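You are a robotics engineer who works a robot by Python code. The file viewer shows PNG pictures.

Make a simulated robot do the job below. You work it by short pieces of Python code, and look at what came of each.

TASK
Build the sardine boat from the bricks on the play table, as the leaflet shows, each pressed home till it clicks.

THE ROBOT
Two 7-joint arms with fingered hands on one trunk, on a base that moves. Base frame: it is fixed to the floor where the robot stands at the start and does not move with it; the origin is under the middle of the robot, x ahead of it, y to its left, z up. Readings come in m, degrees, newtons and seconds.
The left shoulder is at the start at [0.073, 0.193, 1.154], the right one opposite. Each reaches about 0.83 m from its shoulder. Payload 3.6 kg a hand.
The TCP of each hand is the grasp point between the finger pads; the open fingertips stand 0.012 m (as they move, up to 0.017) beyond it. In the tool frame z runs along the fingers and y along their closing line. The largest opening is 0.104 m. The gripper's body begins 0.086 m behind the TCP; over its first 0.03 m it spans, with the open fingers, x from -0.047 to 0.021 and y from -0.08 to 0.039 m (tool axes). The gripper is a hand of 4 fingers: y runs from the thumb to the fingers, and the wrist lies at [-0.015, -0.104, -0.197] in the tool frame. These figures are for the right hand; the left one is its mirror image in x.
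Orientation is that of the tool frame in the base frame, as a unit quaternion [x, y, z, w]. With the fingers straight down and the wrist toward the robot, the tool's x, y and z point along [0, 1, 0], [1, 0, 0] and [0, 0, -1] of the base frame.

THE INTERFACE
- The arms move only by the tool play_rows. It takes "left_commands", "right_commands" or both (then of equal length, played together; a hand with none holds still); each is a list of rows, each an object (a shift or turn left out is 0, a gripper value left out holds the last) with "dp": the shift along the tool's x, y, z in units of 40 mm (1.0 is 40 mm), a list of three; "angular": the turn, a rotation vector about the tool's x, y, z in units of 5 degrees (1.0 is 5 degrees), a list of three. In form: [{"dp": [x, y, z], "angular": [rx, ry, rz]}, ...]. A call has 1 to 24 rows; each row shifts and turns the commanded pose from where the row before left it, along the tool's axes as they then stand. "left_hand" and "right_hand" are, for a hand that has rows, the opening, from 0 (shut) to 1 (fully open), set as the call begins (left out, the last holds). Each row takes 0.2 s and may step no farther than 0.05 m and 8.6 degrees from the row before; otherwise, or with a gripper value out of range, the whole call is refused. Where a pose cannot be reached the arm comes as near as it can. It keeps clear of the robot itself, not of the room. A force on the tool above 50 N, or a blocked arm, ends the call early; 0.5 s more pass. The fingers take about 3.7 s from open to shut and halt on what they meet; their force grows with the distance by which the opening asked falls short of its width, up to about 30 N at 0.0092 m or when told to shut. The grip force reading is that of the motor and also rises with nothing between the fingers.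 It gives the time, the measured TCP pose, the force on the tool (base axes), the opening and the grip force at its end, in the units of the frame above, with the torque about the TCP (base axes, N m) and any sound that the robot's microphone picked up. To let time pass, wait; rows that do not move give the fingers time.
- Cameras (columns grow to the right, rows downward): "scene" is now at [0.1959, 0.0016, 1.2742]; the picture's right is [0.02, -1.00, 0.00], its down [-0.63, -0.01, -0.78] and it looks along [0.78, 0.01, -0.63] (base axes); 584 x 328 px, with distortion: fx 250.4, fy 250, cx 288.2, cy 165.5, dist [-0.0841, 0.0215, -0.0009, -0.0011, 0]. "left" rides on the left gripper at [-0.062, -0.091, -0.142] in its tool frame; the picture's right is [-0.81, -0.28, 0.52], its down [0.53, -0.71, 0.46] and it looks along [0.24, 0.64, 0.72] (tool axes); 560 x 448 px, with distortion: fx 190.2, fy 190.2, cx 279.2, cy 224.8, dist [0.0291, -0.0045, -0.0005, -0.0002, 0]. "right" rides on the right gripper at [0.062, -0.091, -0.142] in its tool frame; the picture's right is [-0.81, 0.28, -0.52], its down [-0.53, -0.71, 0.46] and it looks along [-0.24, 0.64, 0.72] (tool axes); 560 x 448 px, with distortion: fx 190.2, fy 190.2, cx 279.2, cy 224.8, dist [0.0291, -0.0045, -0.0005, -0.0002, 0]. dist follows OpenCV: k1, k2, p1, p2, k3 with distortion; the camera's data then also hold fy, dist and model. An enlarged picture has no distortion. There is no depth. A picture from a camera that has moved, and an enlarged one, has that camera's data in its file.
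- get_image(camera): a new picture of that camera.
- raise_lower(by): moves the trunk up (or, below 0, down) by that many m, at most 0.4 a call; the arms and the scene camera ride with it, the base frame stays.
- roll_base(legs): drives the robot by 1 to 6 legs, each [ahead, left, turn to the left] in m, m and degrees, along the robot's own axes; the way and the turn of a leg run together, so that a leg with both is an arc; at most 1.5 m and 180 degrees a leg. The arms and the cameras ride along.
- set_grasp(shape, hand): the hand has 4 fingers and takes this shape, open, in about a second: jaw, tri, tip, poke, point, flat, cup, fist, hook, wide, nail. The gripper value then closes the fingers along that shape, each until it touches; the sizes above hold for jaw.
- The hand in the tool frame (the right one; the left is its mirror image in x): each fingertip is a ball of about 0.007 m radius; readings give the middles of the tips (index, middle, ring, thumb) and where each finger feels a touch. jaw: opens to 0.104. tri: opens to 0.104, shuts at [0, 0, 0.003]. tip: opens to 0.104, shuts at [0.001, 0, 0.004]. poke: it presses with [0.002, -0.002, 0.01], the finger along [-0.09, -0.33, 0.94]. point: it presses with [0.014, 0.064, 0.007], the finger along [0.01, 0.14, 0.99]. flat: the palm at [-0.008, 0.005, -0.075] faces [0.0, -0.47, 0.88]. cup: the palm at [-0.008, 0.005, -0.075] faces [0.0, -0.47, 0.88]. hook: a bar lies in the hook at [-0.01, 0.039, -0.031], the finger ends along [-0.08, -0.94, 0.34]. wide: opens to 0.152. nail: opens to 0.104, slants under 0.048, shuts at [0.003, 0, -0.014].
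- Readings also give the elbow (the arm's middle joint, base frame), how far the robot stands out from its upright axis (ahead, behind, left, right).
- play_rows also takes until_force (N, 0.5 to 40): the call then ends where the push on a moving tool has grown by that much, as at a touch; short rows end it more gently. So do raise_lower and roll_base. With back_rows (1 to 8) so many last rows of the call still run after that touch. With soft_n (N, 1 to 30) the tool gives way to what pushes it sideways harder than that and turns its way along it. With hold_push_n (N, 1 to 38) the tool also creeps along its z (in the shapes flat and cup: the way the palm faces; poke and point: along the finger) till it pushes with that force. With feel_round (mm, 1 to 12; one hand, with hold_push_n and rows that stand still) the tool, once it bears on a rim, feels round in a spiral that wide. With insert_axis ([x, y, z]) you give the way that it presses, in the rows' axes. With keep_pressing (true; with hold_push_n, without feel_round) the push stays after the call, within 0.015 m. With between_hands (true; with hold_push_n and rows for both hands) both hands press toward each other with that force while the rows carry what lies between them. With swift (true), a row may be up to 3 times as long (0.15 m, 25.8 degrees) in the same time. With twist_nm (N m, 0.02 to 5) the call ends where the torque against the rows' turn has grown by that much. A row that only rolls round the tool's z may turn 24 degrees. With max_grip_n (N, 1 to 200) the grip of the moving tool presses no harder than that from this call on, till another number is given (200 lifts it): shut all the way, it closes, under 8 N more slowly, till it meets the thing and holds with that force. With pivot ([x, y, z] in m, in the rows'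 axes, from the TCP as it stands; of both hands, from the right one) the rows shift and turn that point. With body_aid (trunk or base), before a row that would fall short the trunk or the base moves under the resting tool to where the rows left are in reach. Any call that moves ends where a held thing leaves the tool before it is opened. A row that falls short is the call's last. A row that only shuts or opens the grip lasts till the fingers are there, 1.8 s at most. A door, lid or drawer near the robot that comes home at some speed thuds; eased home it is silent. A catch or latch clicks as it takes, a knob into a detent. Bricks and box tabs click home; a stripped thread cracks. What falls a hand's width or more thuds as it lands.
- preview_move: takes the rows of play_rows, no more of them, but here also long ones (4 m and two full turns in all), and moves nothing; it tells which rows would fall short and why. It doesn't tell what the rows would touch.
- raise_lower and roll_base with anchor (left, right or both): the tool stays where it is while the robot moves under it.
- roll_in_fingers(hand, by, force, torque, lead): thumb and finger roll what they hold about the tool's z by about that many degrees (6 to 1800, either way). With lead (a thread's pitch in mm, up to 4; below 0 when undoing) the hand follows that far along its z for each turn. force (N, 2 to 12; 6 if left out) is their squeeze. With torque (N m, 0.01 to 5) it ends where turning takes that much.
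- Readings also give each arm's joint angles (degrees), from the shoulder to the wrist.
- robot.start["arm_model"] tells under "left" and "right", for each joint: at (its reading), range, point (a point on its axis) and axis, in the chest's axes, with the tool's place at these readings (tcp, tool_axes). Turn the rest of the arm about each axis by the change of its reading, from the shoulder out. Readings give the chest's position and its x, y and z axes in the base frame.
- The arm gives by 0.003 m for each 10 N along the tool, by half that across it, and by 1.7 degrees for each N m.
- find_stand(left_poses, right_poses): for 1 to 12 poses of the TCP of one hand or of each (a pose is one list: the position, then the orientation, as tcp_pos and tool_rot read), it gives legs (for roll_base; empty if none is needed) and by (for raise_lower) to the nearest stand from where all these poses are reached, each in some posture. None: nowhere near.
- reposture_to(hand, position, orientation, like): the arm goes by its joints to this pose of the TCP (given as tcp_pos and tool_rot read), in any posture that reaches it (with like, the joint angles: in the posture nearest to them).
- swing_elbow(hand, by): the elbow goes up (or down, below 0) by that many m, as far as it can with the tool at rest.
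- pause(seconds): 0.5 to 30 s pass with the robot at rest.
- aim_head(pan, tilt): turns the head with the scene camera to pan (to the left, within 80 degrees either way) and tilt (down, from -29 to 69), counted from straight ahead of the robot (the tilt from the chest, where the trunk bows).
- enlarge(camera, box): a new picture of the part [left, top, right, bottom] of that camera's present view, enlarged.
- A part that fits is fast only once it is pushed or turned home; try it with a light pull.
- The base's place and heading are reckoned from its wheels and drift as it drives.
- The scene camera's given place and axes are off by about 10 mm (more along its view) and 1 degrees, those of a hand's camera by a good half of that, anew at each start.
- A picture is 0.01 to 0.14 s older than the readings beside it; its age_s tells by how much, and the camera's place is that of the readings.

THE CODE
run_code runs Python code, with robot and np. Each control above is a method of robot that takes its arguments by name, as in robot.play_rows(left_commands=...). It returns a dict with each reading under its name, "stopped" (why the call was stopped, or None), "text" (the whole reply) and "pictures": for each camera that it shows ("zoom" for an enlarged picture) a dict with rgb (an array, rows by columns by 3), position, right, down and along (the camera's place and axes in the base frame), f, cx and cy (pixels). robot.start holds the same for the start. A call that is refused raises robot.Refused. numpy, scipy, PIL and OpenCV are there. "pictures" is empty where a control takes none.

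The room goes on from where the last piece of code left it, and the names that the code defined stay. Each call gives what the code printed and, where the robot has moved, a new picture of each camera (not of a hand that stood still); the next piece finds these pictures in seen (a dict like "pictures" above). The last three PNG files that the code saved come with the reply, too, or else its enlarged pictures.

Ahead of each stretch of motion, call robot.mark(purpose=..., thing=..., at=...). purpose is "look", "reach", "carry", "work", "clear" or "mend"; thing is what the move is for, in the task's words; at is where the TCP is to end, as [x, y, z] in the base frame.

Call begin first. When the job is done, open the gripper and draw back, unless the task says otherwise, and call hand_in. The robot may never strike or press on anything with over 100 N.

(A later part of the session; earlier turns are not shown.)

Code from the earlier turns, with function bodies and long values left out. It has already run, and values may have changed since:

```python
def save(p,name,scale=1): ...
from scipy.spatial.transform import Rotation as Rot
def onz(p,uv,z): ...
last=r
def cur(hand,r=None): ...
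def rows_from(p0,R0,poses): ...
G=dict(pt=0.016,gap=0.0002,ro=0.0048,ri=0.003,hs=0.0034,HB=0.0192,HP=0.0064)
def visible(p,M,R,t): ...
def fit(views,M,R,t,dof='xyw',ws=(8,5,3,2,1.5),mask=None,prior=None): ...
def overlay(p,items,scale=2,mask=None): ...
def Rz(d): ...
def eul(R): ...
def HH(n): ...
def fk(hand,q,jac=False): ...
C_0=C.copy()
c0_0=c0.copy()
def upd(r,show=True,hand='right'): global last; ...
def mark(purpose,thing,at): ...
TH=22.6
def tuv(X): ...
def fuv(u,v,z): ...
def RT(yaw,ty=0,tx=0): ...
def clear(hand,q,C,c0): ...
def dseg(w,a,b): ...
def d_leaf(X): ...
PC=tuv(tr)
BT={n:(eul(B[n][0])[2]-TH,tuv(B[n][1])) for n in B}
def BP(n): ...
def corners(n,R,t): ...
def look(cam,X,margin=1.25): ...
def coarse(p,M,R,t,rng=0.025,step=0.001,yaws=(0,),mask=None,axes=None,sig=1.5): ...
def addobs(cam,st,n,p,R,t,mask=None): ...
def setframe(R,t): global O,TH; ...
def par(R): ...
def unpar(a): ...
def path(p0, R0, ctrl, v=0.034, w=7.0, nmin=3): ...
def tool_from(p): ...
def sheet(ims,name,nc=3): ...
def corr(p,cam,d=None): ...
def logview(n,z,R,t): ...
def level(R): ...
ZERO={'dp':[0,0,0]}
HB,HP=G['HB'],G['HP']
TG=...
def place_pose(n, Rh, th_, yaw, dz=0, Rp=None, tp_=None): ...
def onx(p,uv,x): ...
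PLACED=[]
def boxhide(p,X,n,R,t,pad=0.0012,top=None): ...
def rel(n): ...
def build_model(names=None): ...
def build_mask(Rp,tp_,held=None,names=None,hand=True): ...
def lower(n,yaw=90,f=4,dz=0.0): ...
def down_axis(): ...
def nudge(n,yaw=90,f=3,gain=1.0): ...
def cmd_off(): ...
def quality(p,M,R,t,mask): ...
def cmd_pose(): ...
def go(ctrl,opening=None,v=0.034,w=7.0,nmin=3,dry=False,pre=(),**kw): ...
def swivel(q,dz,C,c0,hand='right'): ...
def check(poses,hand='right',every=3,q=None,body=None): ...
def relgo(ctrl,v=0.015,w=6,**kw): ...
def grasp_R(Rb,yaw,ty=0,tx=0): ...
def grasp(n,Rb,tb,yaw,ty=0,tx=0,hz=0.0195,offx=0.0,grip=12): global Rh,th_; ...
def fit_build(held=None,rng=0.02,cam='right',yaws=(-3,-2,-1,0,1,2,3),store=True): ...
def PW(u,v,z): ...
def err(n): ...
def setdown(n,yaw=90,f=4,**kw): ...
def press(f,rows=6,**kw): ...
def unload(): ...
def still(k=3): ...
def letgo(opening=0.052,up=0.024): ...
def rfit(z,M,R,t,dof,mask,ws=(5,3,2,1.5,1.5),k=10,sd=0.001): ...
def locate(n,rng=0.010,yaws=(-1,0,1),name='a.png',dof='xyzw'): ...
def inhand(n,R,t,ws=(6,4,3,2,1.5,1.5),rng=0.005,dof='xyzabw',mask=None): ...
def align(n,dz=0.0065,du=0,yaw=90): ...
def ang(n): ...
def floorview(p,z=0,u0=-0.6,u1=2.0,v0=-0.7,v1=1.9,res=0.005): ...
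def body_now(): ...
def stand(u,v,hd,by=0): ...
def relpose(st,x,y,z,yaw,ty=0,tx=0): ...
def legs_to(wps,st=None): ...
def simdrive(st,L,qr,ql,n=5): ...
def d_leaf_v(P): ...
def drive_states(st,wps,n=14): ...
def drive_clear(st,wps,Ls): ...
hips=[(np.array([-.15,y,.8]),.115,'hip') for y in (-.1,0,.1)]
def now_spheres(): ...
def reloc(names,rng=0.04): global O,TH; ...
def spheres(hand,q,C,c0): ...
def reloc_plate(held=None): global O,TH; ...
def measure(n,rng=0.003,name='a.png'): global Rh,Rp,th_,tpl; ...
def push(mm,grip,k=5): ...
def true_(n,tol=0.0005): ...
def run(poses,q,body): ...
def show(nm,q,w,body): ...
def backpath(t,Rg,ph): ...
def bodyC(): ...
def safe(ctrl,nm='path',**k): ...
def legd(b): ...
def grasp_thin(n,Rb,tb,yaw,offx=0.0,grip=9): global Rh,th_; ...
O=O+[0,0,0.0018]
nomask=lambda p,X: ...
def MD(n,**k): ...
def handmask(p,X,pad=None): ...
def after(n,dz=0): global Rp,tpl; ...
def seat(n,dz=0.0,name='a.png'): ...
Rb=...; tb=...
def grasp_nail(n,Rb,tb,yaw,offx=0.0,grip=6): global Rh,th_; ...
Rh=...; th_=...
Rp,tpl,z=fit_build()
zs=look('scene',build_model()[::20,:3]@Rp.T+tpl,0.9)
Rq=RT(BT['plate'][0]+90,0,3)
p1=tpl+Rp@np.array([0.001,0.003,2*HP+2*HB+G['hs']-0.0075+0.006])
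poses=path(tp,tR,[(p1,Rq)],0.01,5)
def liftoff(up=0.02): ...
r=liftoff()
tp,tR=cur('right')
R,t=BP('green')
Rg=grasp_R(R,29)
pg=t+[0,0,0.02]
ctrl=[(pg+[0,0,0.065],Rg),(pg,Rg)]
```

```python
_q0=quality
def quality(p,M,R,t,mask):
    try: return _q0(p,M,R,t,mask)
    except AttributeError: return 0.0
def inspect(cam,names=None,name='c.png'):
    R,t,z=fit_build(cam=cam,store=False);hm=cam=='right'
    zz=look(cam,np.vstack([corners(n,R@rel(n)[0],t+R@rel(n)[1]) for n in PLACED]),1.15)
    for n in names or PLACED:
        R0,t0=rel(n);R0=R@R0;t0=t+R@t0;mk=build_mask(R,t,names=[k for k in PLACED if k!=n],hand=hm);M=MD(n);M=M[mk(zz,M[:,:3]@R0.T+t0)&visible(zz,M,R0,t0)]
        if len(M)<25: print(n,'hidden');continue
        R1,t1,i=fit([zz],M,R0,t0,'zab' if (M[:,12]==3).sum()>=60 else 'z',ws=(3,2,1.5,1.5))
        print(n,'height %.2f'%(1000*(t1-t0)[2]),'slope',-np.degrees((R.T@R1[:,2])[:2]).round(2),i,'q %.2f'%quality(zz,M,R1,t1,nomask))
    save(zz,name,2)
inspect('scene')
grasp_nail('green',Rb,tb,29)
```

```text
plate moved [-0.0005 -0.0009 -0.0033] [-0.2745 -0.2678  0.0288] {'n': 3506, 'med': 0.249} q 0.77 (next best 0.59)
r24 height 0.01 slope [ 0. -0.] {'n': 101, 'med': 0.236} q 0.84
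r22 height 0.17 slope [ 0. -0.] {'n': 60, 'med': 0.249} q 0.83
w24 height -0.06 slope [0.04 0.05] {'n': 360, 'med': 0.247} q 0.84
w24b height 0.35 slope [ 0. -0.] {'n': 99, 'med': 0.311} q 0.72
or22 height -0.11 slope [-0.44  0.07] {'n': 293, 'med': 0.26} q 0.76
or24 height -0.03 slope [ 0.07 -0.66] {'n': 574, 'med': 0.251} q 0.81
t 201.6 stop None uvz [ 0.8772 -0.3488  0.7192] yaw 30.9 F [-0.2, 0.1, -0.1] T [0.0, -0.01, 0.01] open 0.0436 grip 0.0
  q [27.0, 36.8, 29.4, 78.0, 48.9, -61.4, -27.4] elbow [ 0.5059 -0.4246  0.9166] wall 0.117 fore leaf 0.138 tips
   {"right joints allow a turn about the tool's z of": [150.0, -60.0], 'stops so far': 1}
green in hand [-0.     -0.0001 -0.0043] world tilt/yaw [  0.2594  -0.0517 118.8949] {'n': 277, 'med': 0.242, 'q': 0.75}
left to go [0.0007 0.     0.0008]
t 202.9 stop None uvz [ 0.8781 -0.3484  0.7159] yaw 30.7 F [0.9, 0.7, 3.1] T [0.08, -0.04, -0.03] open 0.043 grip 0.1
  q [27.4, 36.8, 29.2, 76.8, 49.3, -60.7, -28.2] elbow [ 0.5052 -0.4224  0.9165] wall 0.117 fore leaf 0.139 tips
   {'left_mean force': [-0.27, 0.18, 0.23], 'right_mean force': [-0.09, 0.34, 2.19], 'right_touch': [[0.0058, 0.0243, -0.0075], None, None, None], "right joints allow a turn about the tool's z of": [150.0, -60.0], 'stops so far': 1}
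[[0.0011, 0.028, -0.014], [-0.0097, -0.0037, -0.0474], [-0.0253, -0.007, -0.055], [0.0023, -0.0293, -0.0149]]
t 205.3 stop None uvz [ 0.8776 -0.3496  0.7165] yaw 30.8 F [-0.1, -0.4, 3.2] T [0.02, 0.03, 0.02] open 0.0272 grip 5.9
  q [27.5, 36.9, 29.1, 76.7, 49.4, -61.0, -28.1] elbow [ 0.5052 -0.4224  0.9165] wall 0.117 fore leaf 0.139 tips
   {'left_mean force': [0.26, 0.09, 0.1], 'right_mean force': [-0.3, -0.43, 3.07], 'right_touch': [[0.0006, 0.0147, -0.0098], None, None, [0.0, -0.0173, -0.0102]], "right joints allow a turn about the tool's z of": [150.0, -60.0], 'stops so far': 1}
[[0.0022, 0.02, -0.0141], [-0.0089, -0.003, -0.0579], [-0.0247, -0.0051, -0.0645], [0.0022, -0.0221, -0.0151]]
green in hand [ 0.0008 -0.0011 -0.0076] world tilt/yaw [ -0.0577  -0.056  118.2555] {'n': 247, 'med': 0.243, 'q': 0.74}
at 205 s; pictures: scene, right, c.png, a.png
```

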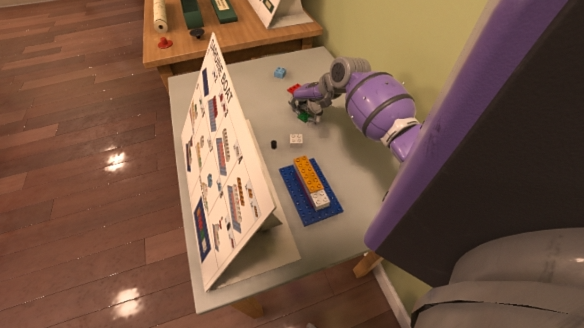

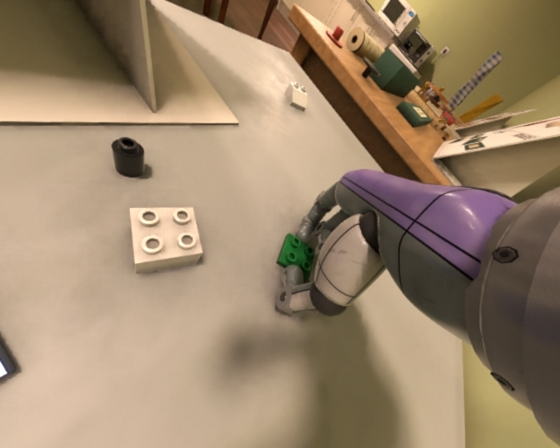

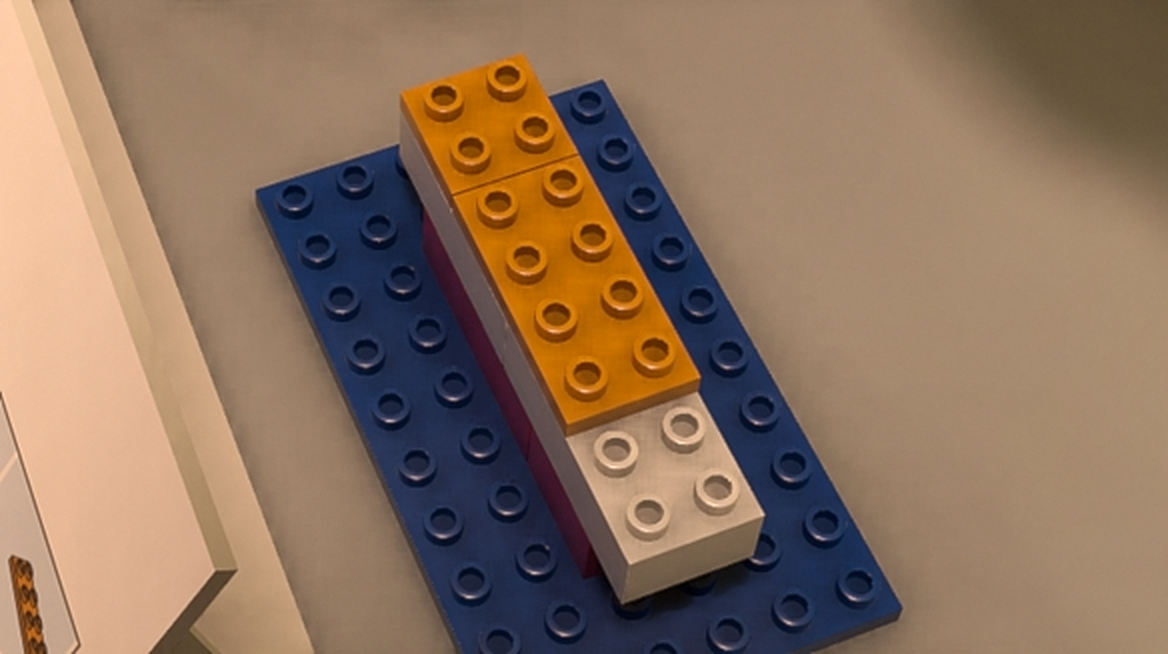

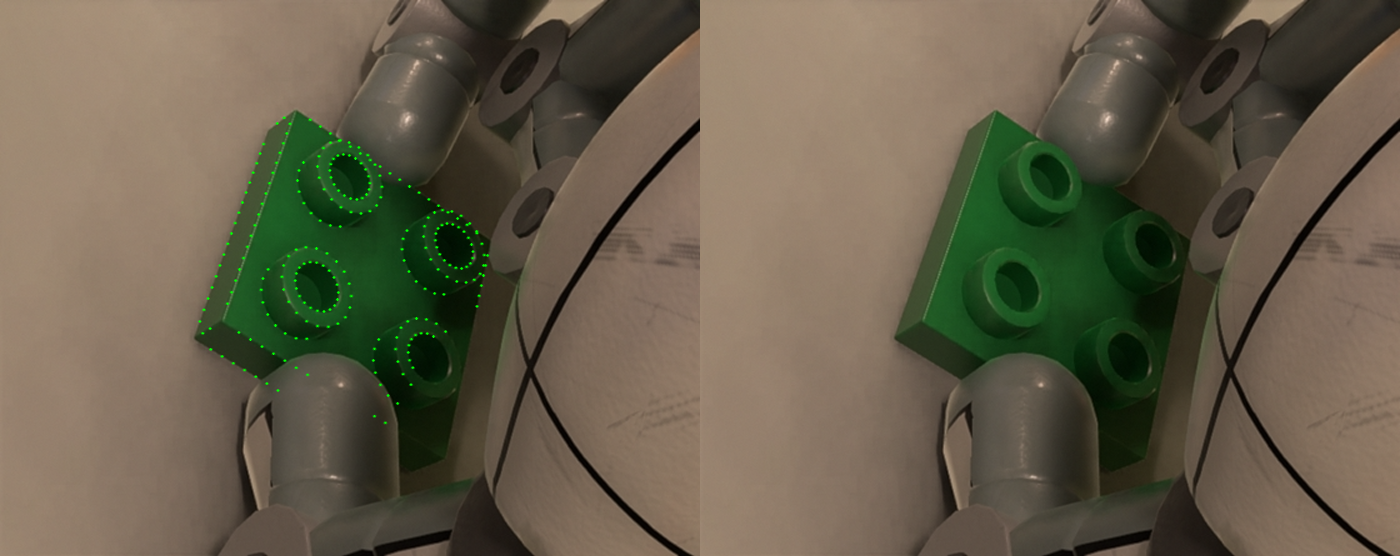

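```python
HELD=[(th_,0.024)]
pc,Rcm=cmd_pose();pre=[(pc+[0,0,0.008*k],Rcm) for k in (1,2,3)]
ph,Rt=place_pose('green',Rh,th_,90,0.013);Rt=Rt@Rot.from_euler('xy',[-3,6],degrees=True).as_matrix()
mark('carry','green 2x2 plate',ph-[0,0,0.013])
ctrl=[(pc+Rz(TH)@[-0.02,0,0.085],Rcm),(ph+Rz(TH)@[.01,0,.025],Rt),(ph,Rt)]
if safe(ctrl):
    r=go(ctrl,pre=pre,v=0.028)
    if not r['stopped']:
        tp,tR=cur('right');Rh,th_,z=inhand('green',level(tR@Rh),tp+tR@th_,ws=(10,8,6,4,3,2,1.5,1.5))
        measure('green');align('green',dz=0.007)
        mark('work','green 2x2 plate',place_pose('green',Rh,th_,90,0,Rp,tpl)[0])
        r=setdown('green',f=3.5);measure('green')
        if true_('green') and err('green')[2]<0.0046:
            r=push(12,18);after('green')
```

```text
path     wall 0.054 leaf 0.056 err -0.0000 minq2 35 pitch-left 25 elbow-left 29 [ -0.  35.  35. 115.  83. -90. -62.] [ 0.404 -0.486  0.932]
t 208.9 stop None uvz [ 0.6295 -0.272   0.7807] yaw 94.5 F [-0.5, 0.2, 1.2] T [-0.01, -0.03, 0.02] open 0.0262 grip 6.5
  q [-0.8, 34.7, 35.6, 115.9, 83.7, -89.5, -61.7] elbow [ 0.4024 -0.488   0.9316] wall 0.053 elbow leaf 0.055 tips
   {'right_touch': [[-0.0009, 0.0147, -0.0096], None, None, [-0.0012, -0.017, -0.0089]], "right joints allow a turn about the tool's z of": [100.0, -160.0], 'stops so far': 1}
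green in hand [ 0.0006 -0.0012 -0.0071] world tilt/yaw [  -2.9137   -1.1695 -177.7817] {'n': 249, 'med': 0.261, 'q': 0.73}
plate moved [-0.0005 -0.0014 -0.0002] [-0.1908  0.2287 -0.0946] {'n': 2087, 'med': 0.253} q 0.70 (next best 0.48)
green in hand [ 0.0008 -0.0014 -0.0074] world tilt/yaw [  -2.8076   -1.1565 -177.8593] {'n': 252, 'med': 0.262, 'q': 0.74}
>> brick minus its place (mm) [-0.2045 -0.8817 13.3075] deg [-2.9982 -0.9276  0.0688]
t 209.7 stop None uvz [ 0.6312 -0.2701  0.7749] yaw 94.5 F [0.9, -0.1, 0.5] T [-0.02, -0.01, -0.02] open 0.0257 grip 5.4
  q [-0.7, 35.3, 33.8, 116.8, 80.5, -88.7, -60.3] elbow [ 0.408  -0.4903  0.9311] wall 0.052 elbow leaf 0.054 tips
   {'right_touch': [[-0.001, 0.0149, -0.0092], None, None, [-0.0025, -0.0172, -0.0073]], "right joints allow a turn about the tool's z of": [90.0, -160.0], 'stops so far': 1}
plate moved [0.0005 0.0015 0.0002] [-0.1484  0.088   0.0074] {'n': 2033, 'med': 0.251} q 0.68 (next best 0.48)
green in hand [ 0.0002 -0.0017 -0.0064] world tilt/yaw [  -3.4223    2.0237 -176.3794] {'n': 249, 'med': 0.258, 'q': 0.7}
>> brick minus its place (mm) [ 1.6322 -0.3351  6.2571] deg [-3.5684  2.1157  1.5329]
t 210.7 stop None uvz [ 0.6292 -0.2723  0.7721] yaw 92.8 F [0.1, -0.9, 3.3] T [-0.02, 0.01, 0.03] open 0.0259 grip 6.1
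  q [-0.1, 36.7, 31.8, 117.5, 77.8, -89.2, -55.2] elbow [ 0.4137 -0.4892  0.9336] wall 0.051 elbow leaf 0.053 tips
   {'left_mean force': [0.1, 0.35, -0.14], 'right_mean force': [-0.19, -0.31, 1.82], 'right_touch': [[-0.0011, 0.015, -0.0088], None, None, [-0.002, -0.0175, -0.0081]], "right joints allow a turn about the tool's z of": [110.0, -170.0], 'stops so far': 1}
plate moved [-0.0001 -0.0014 -0.0002] [0.0151 0.0426 0.0224] {'n': 1941, 'med': 0.252} q 0.68 (next best 0.50)
green in hand [ 0.0003 -0.0016 -0.0065] world tilt/yaw [   0.2082   -0.4566 -178.1551] {'n': 251, 'med': 0.259, 'q': 0.73}
>> brick minus its place (mm) [-0.133  -0.4137  3.9657] deg [ 0.2232 -0.414  -0.2599]
t 212.3 stop None uvz [ 0.6298 -0.2721  0.7636] yaw 92.7 F [2.8, -4.8, 18.9] T [-0.06, 0.0, -0.05] open 0.0281 grip 17.9
  q [-0.1, 36.3, 31.0, 116.8, 77.0, -88.3, -56.1] elbow [ 0.4097 -0.4912  0.9348] wall 0.051 elbow leaf 0.052 tips
   {'right_touch': [[0.0036, 0.0155, -0.0139], None, None, [-0.002, -0.0159, -0.0099]], "right joints allow a turn about the tool's z of": [100.0, -170.0], 'heard': 'click', 'stops so far': 1}
[[0.0029, 0.0194, -0.0161], [-0.0087, -0.0019, -0.0594], [-0.0254, -0.0046, -0.0658], [0.0011, -0.0227, -0.0157]]
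plate moved [ 0.0005  0.0007 -0.0012] [-0.1937  0.1847 -0.0344] {'n': 1865, 'med': 0.251} q 0.69 (next best 0.48)
>> green on grid: height (mm) 0.26 slope up toward +u,+v (deg) [-0.07  0.6 ] {'n': 239, 'med': 0.293} q 0.66
at 212 s; pictures: scene, right, a.png
```

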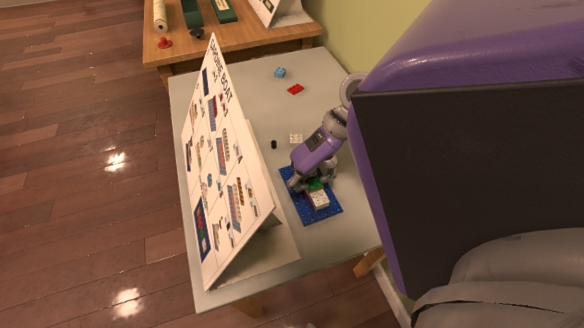

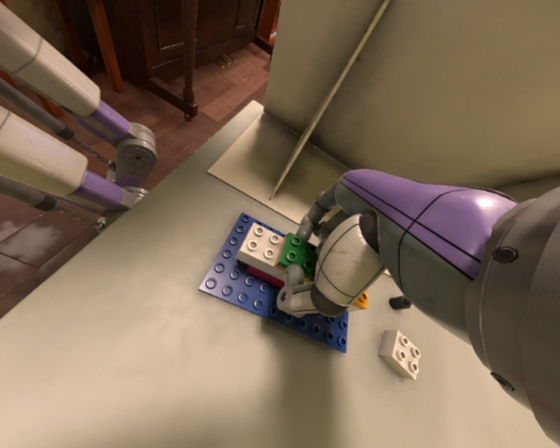

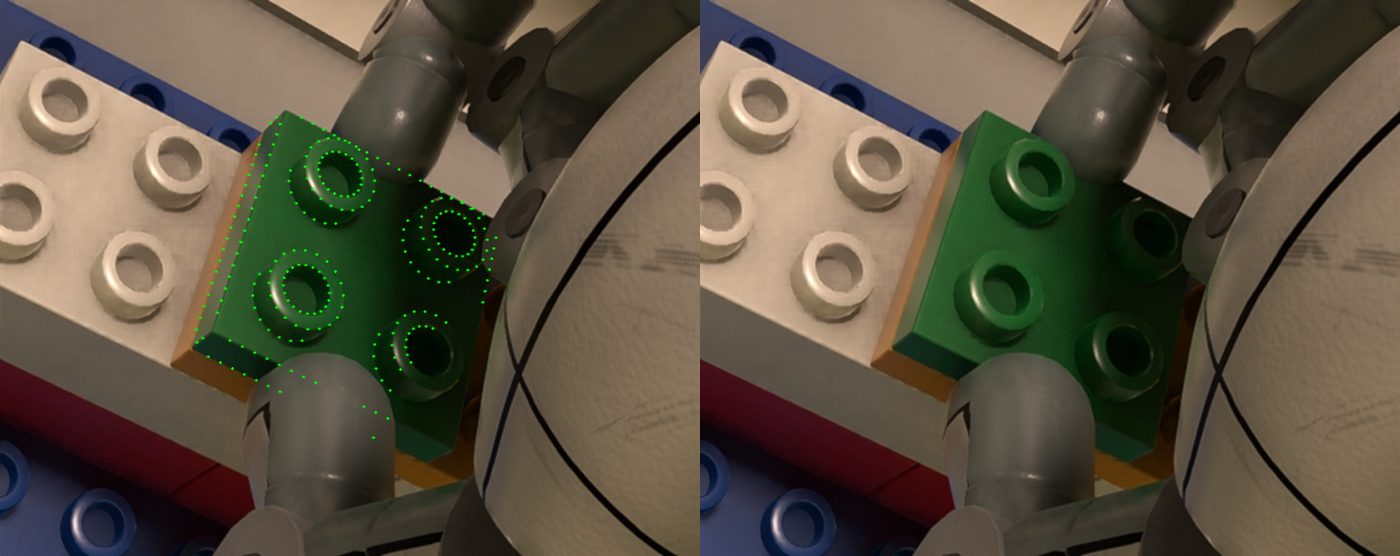

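```python
PLACED.append('green');HELD=[]
mark('clear','green 2x2 plate',cur('right')[0]+[0,0,0.03])
r=unload();r=letgo(opening=0.044,up=0.03)
Rp,tpl,z=fit_build();seat('green')
st0=body_now();print(st0);tp,tR=cur('right');bd=bodyC()
Ll=spheres('left',last['left_joint angles'],C_0,c0_0)+hips
R,t=BP('slope');Rg=grasp_R(R,-22,-5);pg=t+[0,0,0.048]+0.002*Rg[:,0]
for P_,yaw in [((0.63,-0.29,0.86),55),((0.63,-0.30,0.86),35),((0.62,-0.28,0.84),80)]:
    q,w=run(path(tp,tR,[(fuv(*P_),RT(yaw))]),last['right_joint angles'],bd);show('trv',q,w,bd)
    Ls=spheres('right',q,C_0,c0_0)+Ll;best=(-9,)
    for u in (.15,.2,.25,.3):
        for v in (.42,.46,.5):
            for a in (-10,-20,-30,-40,-50):
                for e in ((0.88,0.5,-35),(0.88,0.53,-35)):
                    c=drive_clear(st0,[(u,v,a),e],Ls);ld=min(legd(b) for b in drive_states(st0,[(u,v,a),e]));sc_=min(c[0],c[1]+0.02,c[2]-0.03,ld-0.25)
                    if sc_>best[0]: best=(sc_,(u,v,a),e,c,ld)
    print(P_,yaw,best);b2=stand(*best[2]);a,b,_=fk('right',q);p0_=(b2[0]@a+b2[1],b2[0]@b);print(tuv(p0_[0]))
    q2,w=run(path(*p0_,[(fuv(1.08,0.04,0.85),Rg),(pg+[0,0,.03],Rg),(pg,Rg),(pg-[0,0,.035],Rg)]),q,b2);show('slope',q2,w,b2)
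```

```text
t 212.8 stop None uvz [ 0.629  -0.2711  0.7662] yaw 93.0 F [-1.0, -0.6, 6.1] T [-0.08, -0.05, -0.02] open 0.0263 grip 17.9
  q [-0.2, 36.6, 31.0, 117.0, 77.1, -88.5, -55.9] elbow [ 0.4137 -0.4892  0.9361] wall 0.051 elbow leaf 0.052 tips
   {'right_touch': [[0.003, 0.015, -0.0129], None, None, [-0.0014, -0.016, -0.0104]], "right joints allow a turn about the tool's z of": [100.0, -170.0], 'heard': 'pop', 'stops so far': 1}
t 216.2 stop None uvz [ 0.6303 -0.2726  0.7942] yaw 92.9 F [-0.4, -0.6, -0.6] T [-0.02, -0.02, 0.0] open 0.0431 grip 0.0
  q [-0.5, 38.2, 34.0, 120.3, 79.8, -90.8, -52.3] elbow [ 0.4146 -0.4943  0.9409] wall 0.046 elbow leaf 0.057 tips
   {"right joints allow a turn about the tool's z of": [70.0, -170.0], 'stops so far': 1}
plate moved [ 0.0002 -0.0006  0.001 ] [-0.2048  0.2057  0.171 ] {'n': 2261, 'med': 0.253} q 0.66 (next best 0.44)
>> green on grid: height (mm) 0.37 slope up toward +u,+v (deg) [0.04 0.97] {'n': 269, 'med': 0.257} q 0.67
(np.float64(0.20177925228843124), np.float64(-0.16127381129353344), np.float64(35.954686364735196))
  trv      wall 0.046 leaf 0.062 err -0.0000 minq2 25 pitch-left 25 elbow-left 3 [ -7.  25.  53. 141.  68. -87. -24.] [ 0.343 -0.482  0.928]
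(0.63, -0.29, 0.86) 55 (np.float64(0.07288316469683082), (0.25, 0.5, -40), (0.88, 0.5, -35), array([0.0791, 0.0555, 0.1057]), np.float64(0.3228831646968308))
[0.8956 0.0532 0.8604]
  slope    wall 0.413 leaf 0.019 err -0.0000 minq2 26 pitch-left 29 elbow-left 2 [ 40.  35.   6.  85.  42. -63. -23.] [0.788 0.111 0.912]
  trv      wall 0.046 leaf 0.062 err -0.0096 minq2 20 pitch-left 25 elbow-left 0 [ -8.  20.  53. 144.  57. -85.  -8.] [ 0.323 -0.469  0.92 ]
(0.63, -0.3, 0.86) 35 (np.float64(0.07288316469683082), (0.25, 0.5, -40), (0.88, 0.53, -35), array([0.0739, 0.0679, 0.1057]), np.float64(0.3228831646968308))
[0.8849 0.0738 0.8575]
  slope    wall 0.413 leaf 0.021 err -0.0000 minq2 22 pitch-left 28 elbow-left 0 [ 45.  36.   4.  76.  45. -61. -28.] [0.801 0.123 0.925]
  trv      wall 0.044 leaf 0.061 err -0.0000 minq2 31 pitch-left 24 elbow-left 11 [ -7.  31.  48. 133.  79. -89. -46.] [ 0.368 -0.495  0.938]
(0.62, -0.28, 0.84) 80 (np.float64(0.06260580540887675), (0.2, 0.42, -30), (0.88, 0.53, -35), array([0.0649, 0.0426, 0.1111]), np.float64(0.3228831646968308))
[0.9017 0.0959 0.8404]
  slope    wall 0.413 leaf 0.021 err -0.0000 minq2 31 pitch-left 27 elbow-left 10 [ 45.  35.   5.  76.  45. -62. -29.] [0.804 0.126 0.923]
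at 216 s; pictures: scene, right, a.png
```

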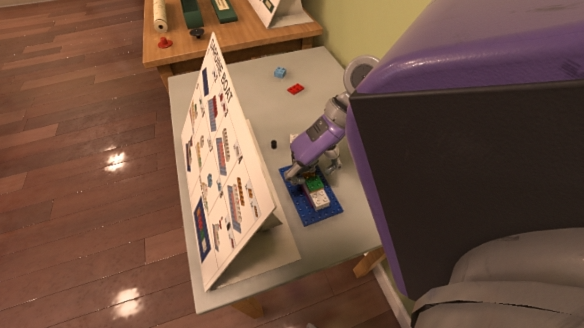

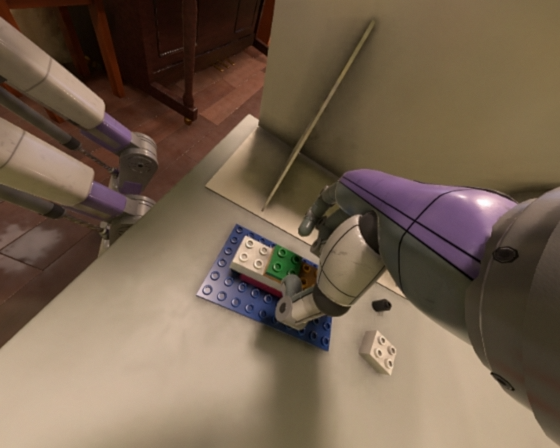

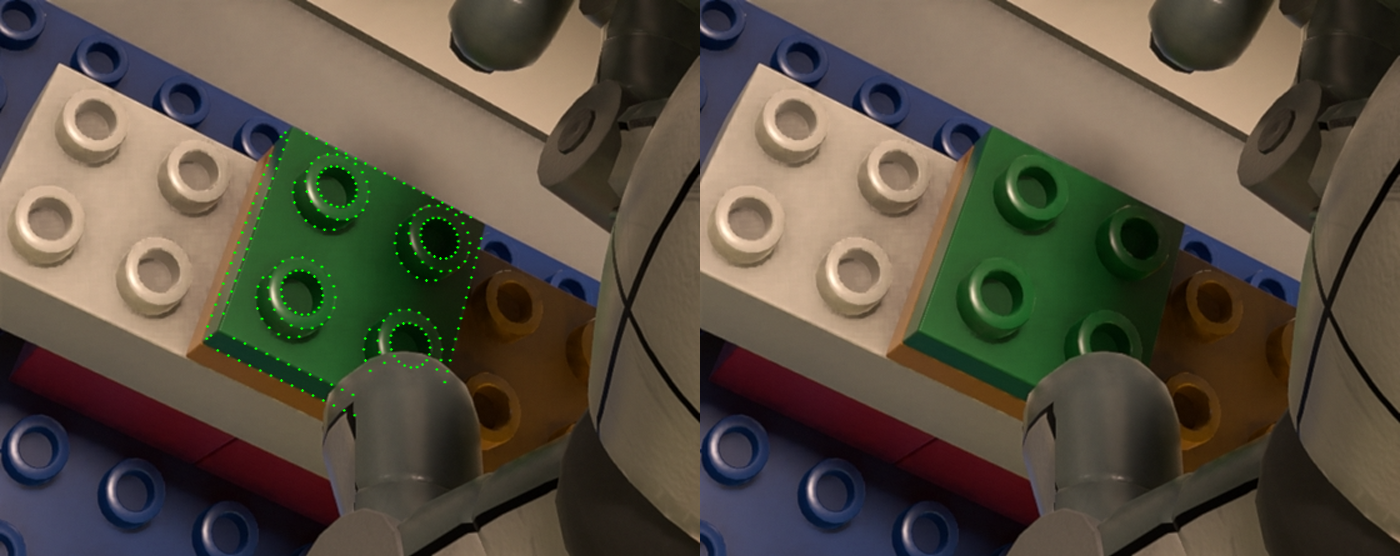

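```python
def top_press_nail(n,u,v=0.002,f=26):
    Rq=RT(BT['plate'][0]+89,0,3);p1=tpl+Rp@np.array([u+0.003,v,TG[n][2]+HH(n)+G['hs']-0.0075+0.005])
    tp,tR=cur('right');poses=path(tp,tR,[(p1,Rq)],0.01,5)
    upd(robot.play_rows(right_commands=rows_from(tp,tR,poses)+[ZERO]*4,right_hand=0,max_grip_n=12))
    return press(f,8)
mark('work','green 2x2 plate',PW(*TG['green']))
r=top_press_nail('green',-0.016);after('green')
```

```text
t 218.0 stop None uvz [ 0.6336 -0.2697  0.7828] yaw 92.9 F [-0.1, -0.5, -0.3] T [0.02, 0.0, 0.0] open 0.0169 grip 0.0
  q [-3.2, 34.7, 34.7, 123.3, 75.1, -85.8, -57.4] elbow [ 0.3942 -0.4921  0.935 ] wall 0.048 elbow leaf 0.055 tips
   {'left_mean force': [0.23, 0.17, 0.01], 'right_mean force': [-0.01, -0.18, 0.07], "right joints allow a turn about the tool's z of": [70.0, -180.0], 'stops so far': 1}
t 220.2 stop None uvz [ 0.6338 -0.2682  0.7744] yaw 92.9 F [1.7, -1.0, 21.7] T [0.0, 0.02, -0.01] open 0.0037 grip 12.2
  q [-3.2, 34.1, 33.7, 122.2, 74.2, -84.3, -58.9] elbow [ 0.3926 -0.4924  0.9331] wall 0.050 elbow leaf 0.052 tips
   {'left_mean force': [-0.42, -0.01, -0.14], 'right_mean force': [0.23, -0.33, 18.78], 'right_touch': [[0.0021, 0.0038, -0.0111], None, None, [-0.0007, -0.0057, -0.011]], "right joints allow a turn about the tool's z of": [70.0, -180.0], 'heard': 'click', 'stops so far': 1}
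[[0.0049, 0.003, -0.0164], [-0.009, -0.0026, -0.0484], [-0.0253, -0.0073, -0.0556], [0.0024, -0.0079, -0.0167]]
plate moved [-0.0017  0.0017  0.    ] [ 0.0199  0.1334 -0.033 ] {'n': 2230, 'med': 0.251} q 0.69 (next best 0.49)
>> green on grid: height (mm) -0.00 slope up toward +u,+v (deg) [-0.18 -0.08] {'n': 170, 'med': 0.275} q 0.68
at 220 s; pictures: scene, right, a.png
```

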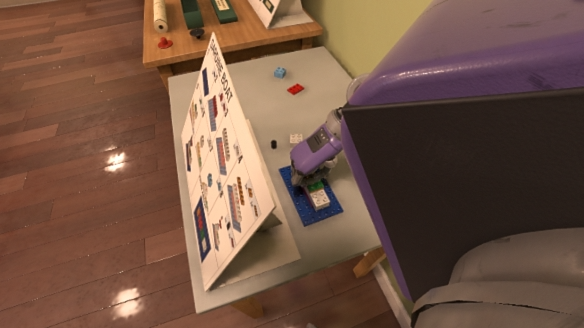

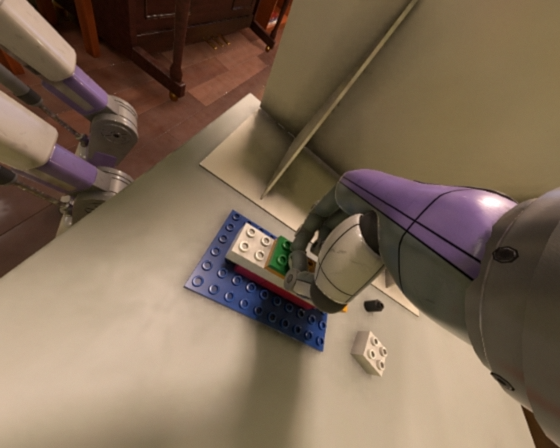

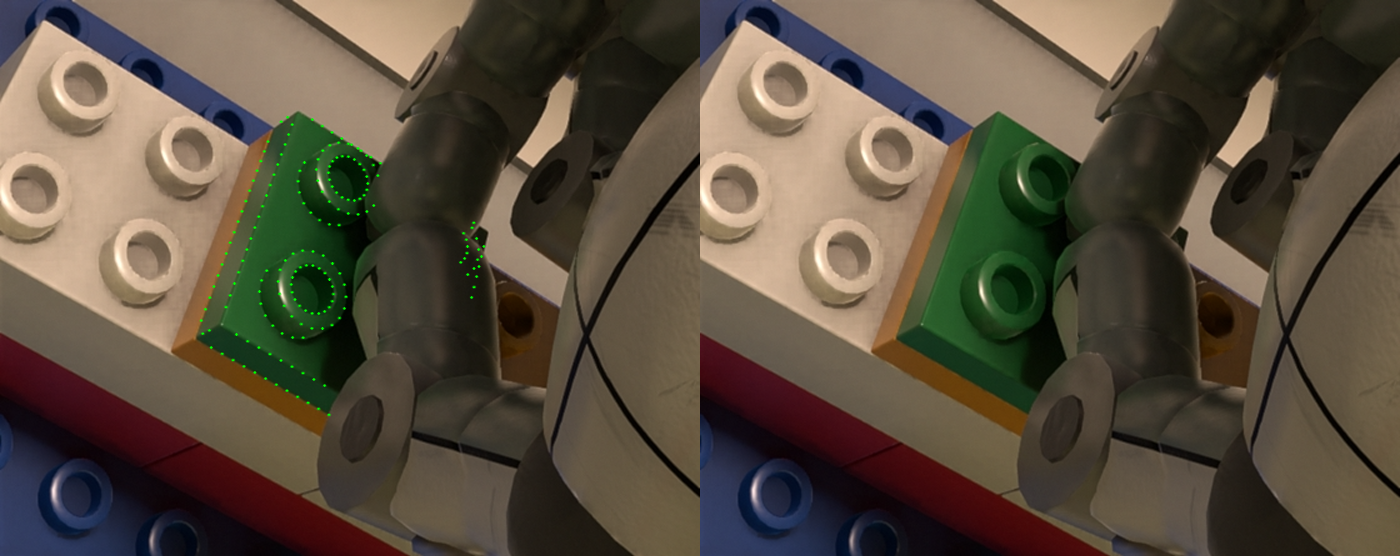

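```python
mark('clear','green 2x2 plate',cur('right')[0]+[0,0,0.04])
z0=cur('right')[0][2];r=liftoff(0.04)
if cur('right')[0][2]<z0+0.03:
    pc,Rcm=cmd_pose();r=go([(np.r_[pc[:2],z0+0.042],Rcm)],v=0.02)
mark('reach','white slope brick',BP('slope')[1]+[0,0,0.014])
r=upd(robot.set_grasp(shape='tri',hand='right'))
r=go([(fuv(0.635,-0.29,0.858),RT(55))],opening=0.052,nmin=7)
inspect('right')
WPS=[(0.25,0.5,-40),(0.89,0.51,-36)]
c=drive_clear(body_now(),WPS,now_spheres());print(c,min(legd(b) for b in drive_states(body_now(),WPS)))
if c.min()>0.04:
    r=upd(robot.roll_base(legs=legs_to(WPS)));print(body_now())
    upd(robot.aim_head(pan=-30,tilt=48),show=False)
    reloc(['slope','or22' if 0 else 'blue','red23'],rng=0.045)
```

```text
t 221.0 stop stopped in row 3 (right hand): the held thing left the tool; the commanded pose is now the measured one uvz [ 0.635  -0.2696  0.7768] yaw 92.8 F [0.9, 0.2, 0.2] T [-0.03, 0.0, -0.01] open 0.0001 grip 11.7
  q [-3.2, 34.7, 33.9, 122.7, 74.7, -85.1, -57.8] elbow [ 0.3972 -0.4919  0.9331] wall 0.048 elbow leaf 0.054 tips
   {"right joints allow a turn about the tool's z of": [80.0, -180.0], 'stops so far': 1, 'stopped in row 3 (right hand)': 'the held thing left the tool; the commanded pose is now the measured one'}
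t 222.3 stop None uvz [ 0.633  -0.2677  0.8165] yaw 92.8 F [0.3, -0.6, 0.1] T [0.03, -0.01, 0.0] open 0.0001 grip 2.6
  q [-3.2, 37.4, 38.1, 126.9, 78.6, -88.6, -52.7] elbow [ 0.4051 -0.4993  0.9454] wall 0.040 elbow leaf 0.061 tips
   {"right joints allow a turn about the tool's z of": [50.0, -180.0], 'stops so far': 1}
t 223.2 stop None uvz [ 0.633  -0.2676  0.8169] yaw 92.8 F [0.4, -0.5, -0.5] T [-0.02, -0.02, 0.04] open 0.0964 grip 0.1
  q [-3.2, 37.4, 38.1, 126.9, 78.6, -88.6, -52.6] elbow [ 0.4091 -0.5004  0.9446] wall 0.040 elbow leaf 0.061 tips
   {'stops so far': 1}
t 225.2 stop None uvz [ 0.6344 -0.2898  0.8586] yaw 56.7 F [0.7, -0.2, 0.8] T [-0.02, -0.04, 0.02] open 0.0513 grip 0.0
  q [-6.6, 25.4, 51.8, 139.9, 67.6, -86.5, -23.8] elbow [ 0.3457 -0.4833  0.9269] wall 0.058 elbow leaf 0.105 tips
   {"right joints allow a turn about the tool's z of": [10.0, -210.0], 'stops so far': 1}
plate moved [-0.0013 -0.0009  0.0011] [-0.1742  0.2191 -0.1242] {'n': 3253, 'med': 0.252} q 0.73 (next best 0.53)
r24 height -0.69 slope [0. 0.] {'n': 99, 'med': 0.25} q 0.84
r22 height -0.76 slope [0. 0.] {'n': 57, 'med': 0.237} q 0.85
w24 height -0.31 slope [-0.17  0.04] {'n': 354, 'med': 0.252} q 0.77
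w24b height -0.58 slope [0. 0.] {'n': 99, 'med': 0.252} q 0.74
or22 height -0.04 slope [-0.41  0.19] {'n': 291, 'med': 0.256} q 0.77
or24 height 0.08 slope [-0.04  0.04] {'n': 353, 'med': 0.253} q 0.79
green height 0.02 slope [0.24 0.04] {'n': 302, 'med': 0.251} q 0.79
[0.079  0.0562 0.1057] 0.3228831646968308
t 235.8 stop None uvz [0.8826 0.0373 0.8576] yaw -17.7 F [-0.4, -0.2, -0.2] T [0.0, 0.0, -0.02] open 0.0513 grip 0.1
  q [-6.6, 25.4, 51.8, 139.8, 67.6, -86.6, -23.8] elbow [0.6204 0.2609 0.9253] wall 0.586 knuckle leaf 0.073 tips
   {'stops so far': 1, 'cut short': 'leg 1'}
(np.float64(0.8957335070393149), np.float64(0.48919524432183215), np.float64(-38.6453136352648))
Traceback (most recent call last):
  File "code92", line 15, in <module>
    reloc(['slope','or22' if 0 else 'blue','red23'],rng=0.045)
    ~~~~~^^^^^^^^^^^^^^^^^^^^^^^^^^^^^^^^^^^^^^^^^^^^^^^^^^^^^
  File "code58", line 8, in reloc
    R,t,s=coarse(z,MD(n),R,t,rng=rng,step=0.0012,yaws=(-2,0,2),mask=handmask)
          ~~~~~~^^^^^^^^^^^^^^^^^^^^^^^^^^^^^^^^^^^^^^^^^^^^^^^^^^^^^^^^^^^^^
  File "code19", line 14, in coarse
    uv=proj(p,X);tn=proj(p,X+1e-4*m[:,3:6]@R1.T)-uv;tn/=np.linalg.norm(tn,axis=1,keepdims=True);nx,ny=-tn[:,1],tn[:,0]
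  File "code3", line 24, in proj
    return uv.reshape(-1,2)
           ^^^^^^^^^^
AttributeError: 'NoneType' object has no attribute 'reshape'
at 237 s; pictures: scene, right, left, c.png
```

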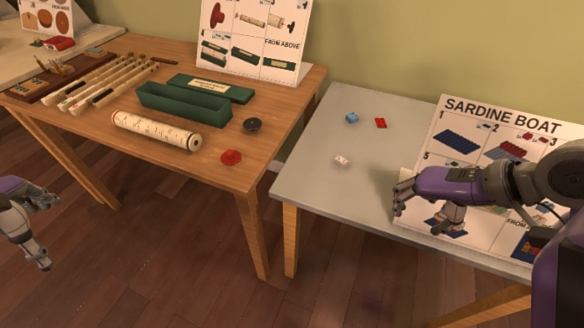

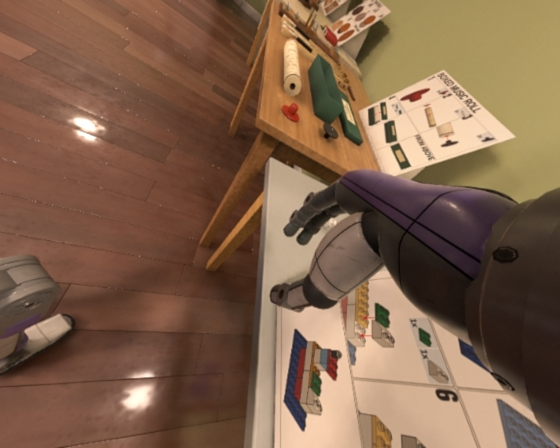

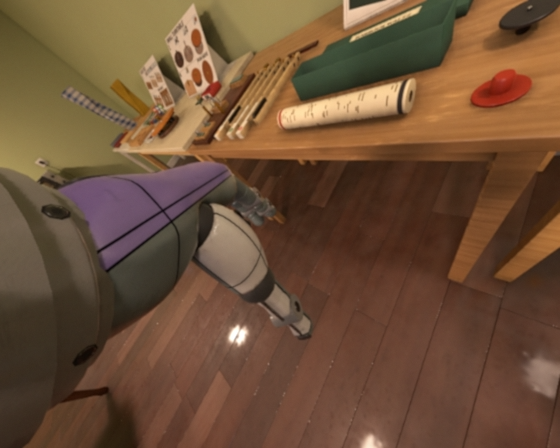

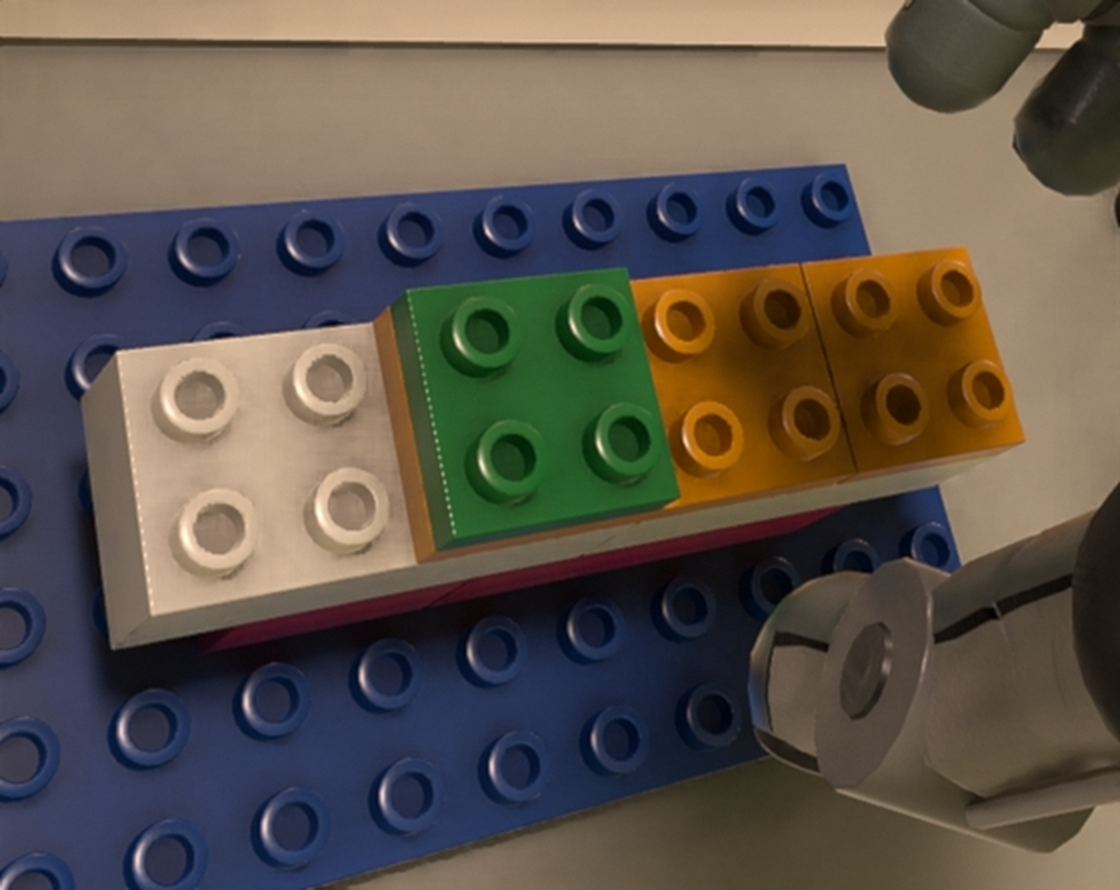

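```python
def reloc(names,rng=0.04,cam='right'):
    global TH,O
    A=[];Bq=[];ims=[];Y=[];mk=handmask if cam=='right' else nomask
    for n in names:
        try:
            R,t=BP(n);z=look(cam,np.vstack([corners(n,R,t+[a,b,0]) for a in(-rng,rng) for b in(-rng,rng)]),0.9)
            R,t,s=coarse(z,MD(n),R,t,rng=rng,step=0.0012,yaws=(-3,0,3),mask=mk)
            R,t,i=rfit(z,MD(n),R,t,'xyw',mk,k=4);print(n,tuv(t)-BT[n][1],eul(R)[2]-TH-BT[n][0],i)
        except AttributeError: print(n,'hidden');continue
        ims.append(overlay(z,[(MD(n),R,t)],0.7))
        if i['q']>0.55: A.append(BT[n][1][:2]);Bq.append(t[:2]);Y.append((eul(R)[2]-TH-BT[n][0]+45)%90-45)
    A=np.array(A);Bq=np.array(Bq);TH=TH+np.mean(Y);O=np.r_[Bq.mean(0)-Rz(TH)[:2,:2]@A.mean(0),O[2]]
    print('TH',TH,'O',O,'res',np.abs(A@Rz(TH)[:2,:2].T+O[:2]-Bq).max(),body_now());sheet(ims,'a.png',4)
reloc(['slope','blue','red23'],rng=0.05,cam='scene')
p=corr(robot.get_image(camera='right')['pictures']['right'],'right');print('table corner',tuv(onz(p,[(272,159)],fuv(*PC)[2])))
R,t=BP('slope');Rg=grasp_R(R,-22,-7);pg=t+[0,0,0.046]+0.002*Rg[:,0]
ctrl=[(fuv(1.09,0.045,0.85),Rg),(pg+Rz(TH)@[0.01,0.01,.03],Rg),(pg,Rg)]
go(ctrl+[(pg-[0,0,.032],grasp_R(R,-22,-5))],dry=True)
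```

```text
slope [-0.032  -0.0306 -0.    ] -1.4790381085768445 {'n': 238, 'med': 0.252, 'q': 0.65}
blue [-0.0373 -0.0313 -0.    ] -2.1378986676515126 {'n': 335, 'med': 0.256, 'q': 0.77}
red23 [-0.038  -0.0282  0.0006] -1.628016707661942 {'n': 433, 'med': 0.251, 'q': 0.77}
TH 22.596995807301365 O [-0.0484 -0.0107 -0.0027] res 0.0005552842560874183 (np.float64(0.9074438998421982), np.float64(0.5147185848846557), np.float64(-36.896995807301366))
table corner [[1.2247 0.0206 0.724 ]]
2 [0.982 0.051 0.852] [  4.  31.  34. 140.  52. -86. -11.] err 0.0000 elbow [0.675 0.229 0.912] wall 0.602 knuckle leaf 0.104 tips
5 [1.071 0.008 0.839] [ 24.  35.  11. 128.  37. -85.  -3.] err 0.0000 elbow [0.746 0.166 0.902] wall 0.562 knuckle leaf 0.116 tips
8 [ 1.093 -0.083  0.812] [ 36.  37.   8. 106.  39. -76. -13.] err 0.0000 elbow [0.781 0.13  0.914] wall 0.471 knuckle leaf 0.088 flange
11 [ 1.084 -0.139  0.75 ] [ 40.  36.   6.  85.  44. -65. -25.] err 0.0000 elbow [0.798 0.12  0.918] wall 0.414 knuckle leaf 0.026 wrist
12 [ 1.084 -0.139  0.737] [ 40.  36.   6.  83.  45. -63. -27.] err 0.0000 elbow [0.8   0.122 0.916] wall 0.413 knuckle leaf 0.021 wrist
13 every row is in reach
at 237 s; pictures: scene, a.png
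```

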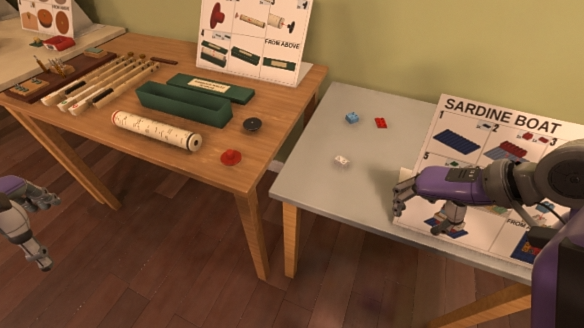

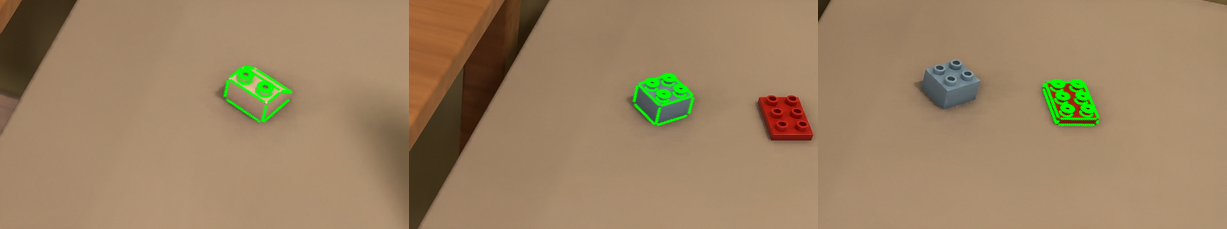

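```python
r=go(ctrl,v=0.03)
if not r['stopped']:
    Rb,tb=locate('slope',rng=0.014,yaws=(-2,-1,0,1,2),name='b.png')
    O=O+np.r_[(tb-BP('slope')[1])[:2],0]
    z=look('right',corners('slope',Rb,tb),1.3)
    for lip in (0.0056,0.0064,0.007,0.0076,0.0082):
        G['lip']=lip;print(lip,rfit(z,MD('slope'),Rb,tb,'xyzabw',handmask,k=4)[2])
    G['lip']=0.0064
    grasp('slope',Rb,tb,-22,ty=-5,hz=0.0138,offx=0.002,grip=10)
```

```text
t 240.4 stop None uvz [ 1.0854 -0.138   0.7707] yaw -22.8 F [-0.1, 0.4, 0.2] T [0.02, -0.04, 0.0] open 0.0513 grip 0.1
  q [40.7, 36.8, 6.9, 88.5, 43.0, -67.6, -23.6] elbow [0.7979 0.1178 0.9204] wall 0.415 knuckle leaf 0.036 wrist
   {"right joints allow a turn about the tool's z of": [170.0, -80.0], 'stops so far': 1}
slope [ 1.0843 -0.1414  0.7238] diff [ 0.001  -0.0005  0.0006] yaw 67.24 {'n': 212, 'med': 0.273, 'q': 0.62}
0.0056 {'n': 211, 'med': 0.253, 'q': 0.65}
0.0064 {'n': 227, 'med': 0.269, 'q': 0.69}
0.007 {'n': 227, 'med': 0.247, 'q': 0.71}
0.0076 {'n': 225, 'med': 0.267, 'q': 0.66}
0.0082 {'n': 209, 'med': 0.266, 'q': 0.63}
t 241.6 stop None uvz [ 1.0848 -0.1399  0.7367] yaw -22.8 F [-0.3, 0.0, -1.0] T [0.02, 0.0, 0.01] open 0.0513 grip 0.3
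  q [40.8, 35.3, 6.2, 82.4, 44.3, -63.0, -27.2] elbow [0.8039 0.1206 0.9163] wall 0.411 knuckle leaf 0.022 wrist
   {"right joints allow a turn about the tool's z of": [160.0, -70.0], 'stops so far': 1}
slope in hand [-0.0005  0.0003  0.0131] world tilt/yaw [ 0.      0.     67.2586] {'n': 206, 'med': 0.267, 'q': 0.61}
left to go [0.0003 0.0006 0.0008]
t 243.5 stop None uvz [ 1.0848 -0.1401  0.7368] yaw -22.8 F [-0.8, 0.3, -0.2] T [-0.01, -0.02, 0.0] open 0.0262 grip 10.1
  q [40.8, 35.3, 6.2, 82.4, 44.3, -63.0, -27.2] elbow [0.8039 0.1206 0.9163] wall 0.411 knuckle leaf 0.022 wrist
   {'left_mean force': [0.14, 0.27, -0.06], 'right_mean force': [-0.02, 0.11, 0.36], 'right_touch': [[0.0089, 0.0132, 0.0048], [-0.0087, 0.0141, 0.0027], None, [0.0001, -0.0174, 0.0026]], "right joints allow a turn about the tool's z of": [160.0, -70.0], 'stops so far': 1}
[[0.0096, 0.0177, 0.004], [-0.0087, 0.0192, 0.0035], [-0.0254, -0.007, -0.0611], [0.0009, -0.023, 0.0029]]
slope in hand [-0.001  -0.0023  0.0127] world tilt/yaw [-0.2824  0.4437 70.1393] {'n': 171, 'med': 0.323, 'q': 0.62}
at 243 s; pictures: scene, right, b.png, a.png
```

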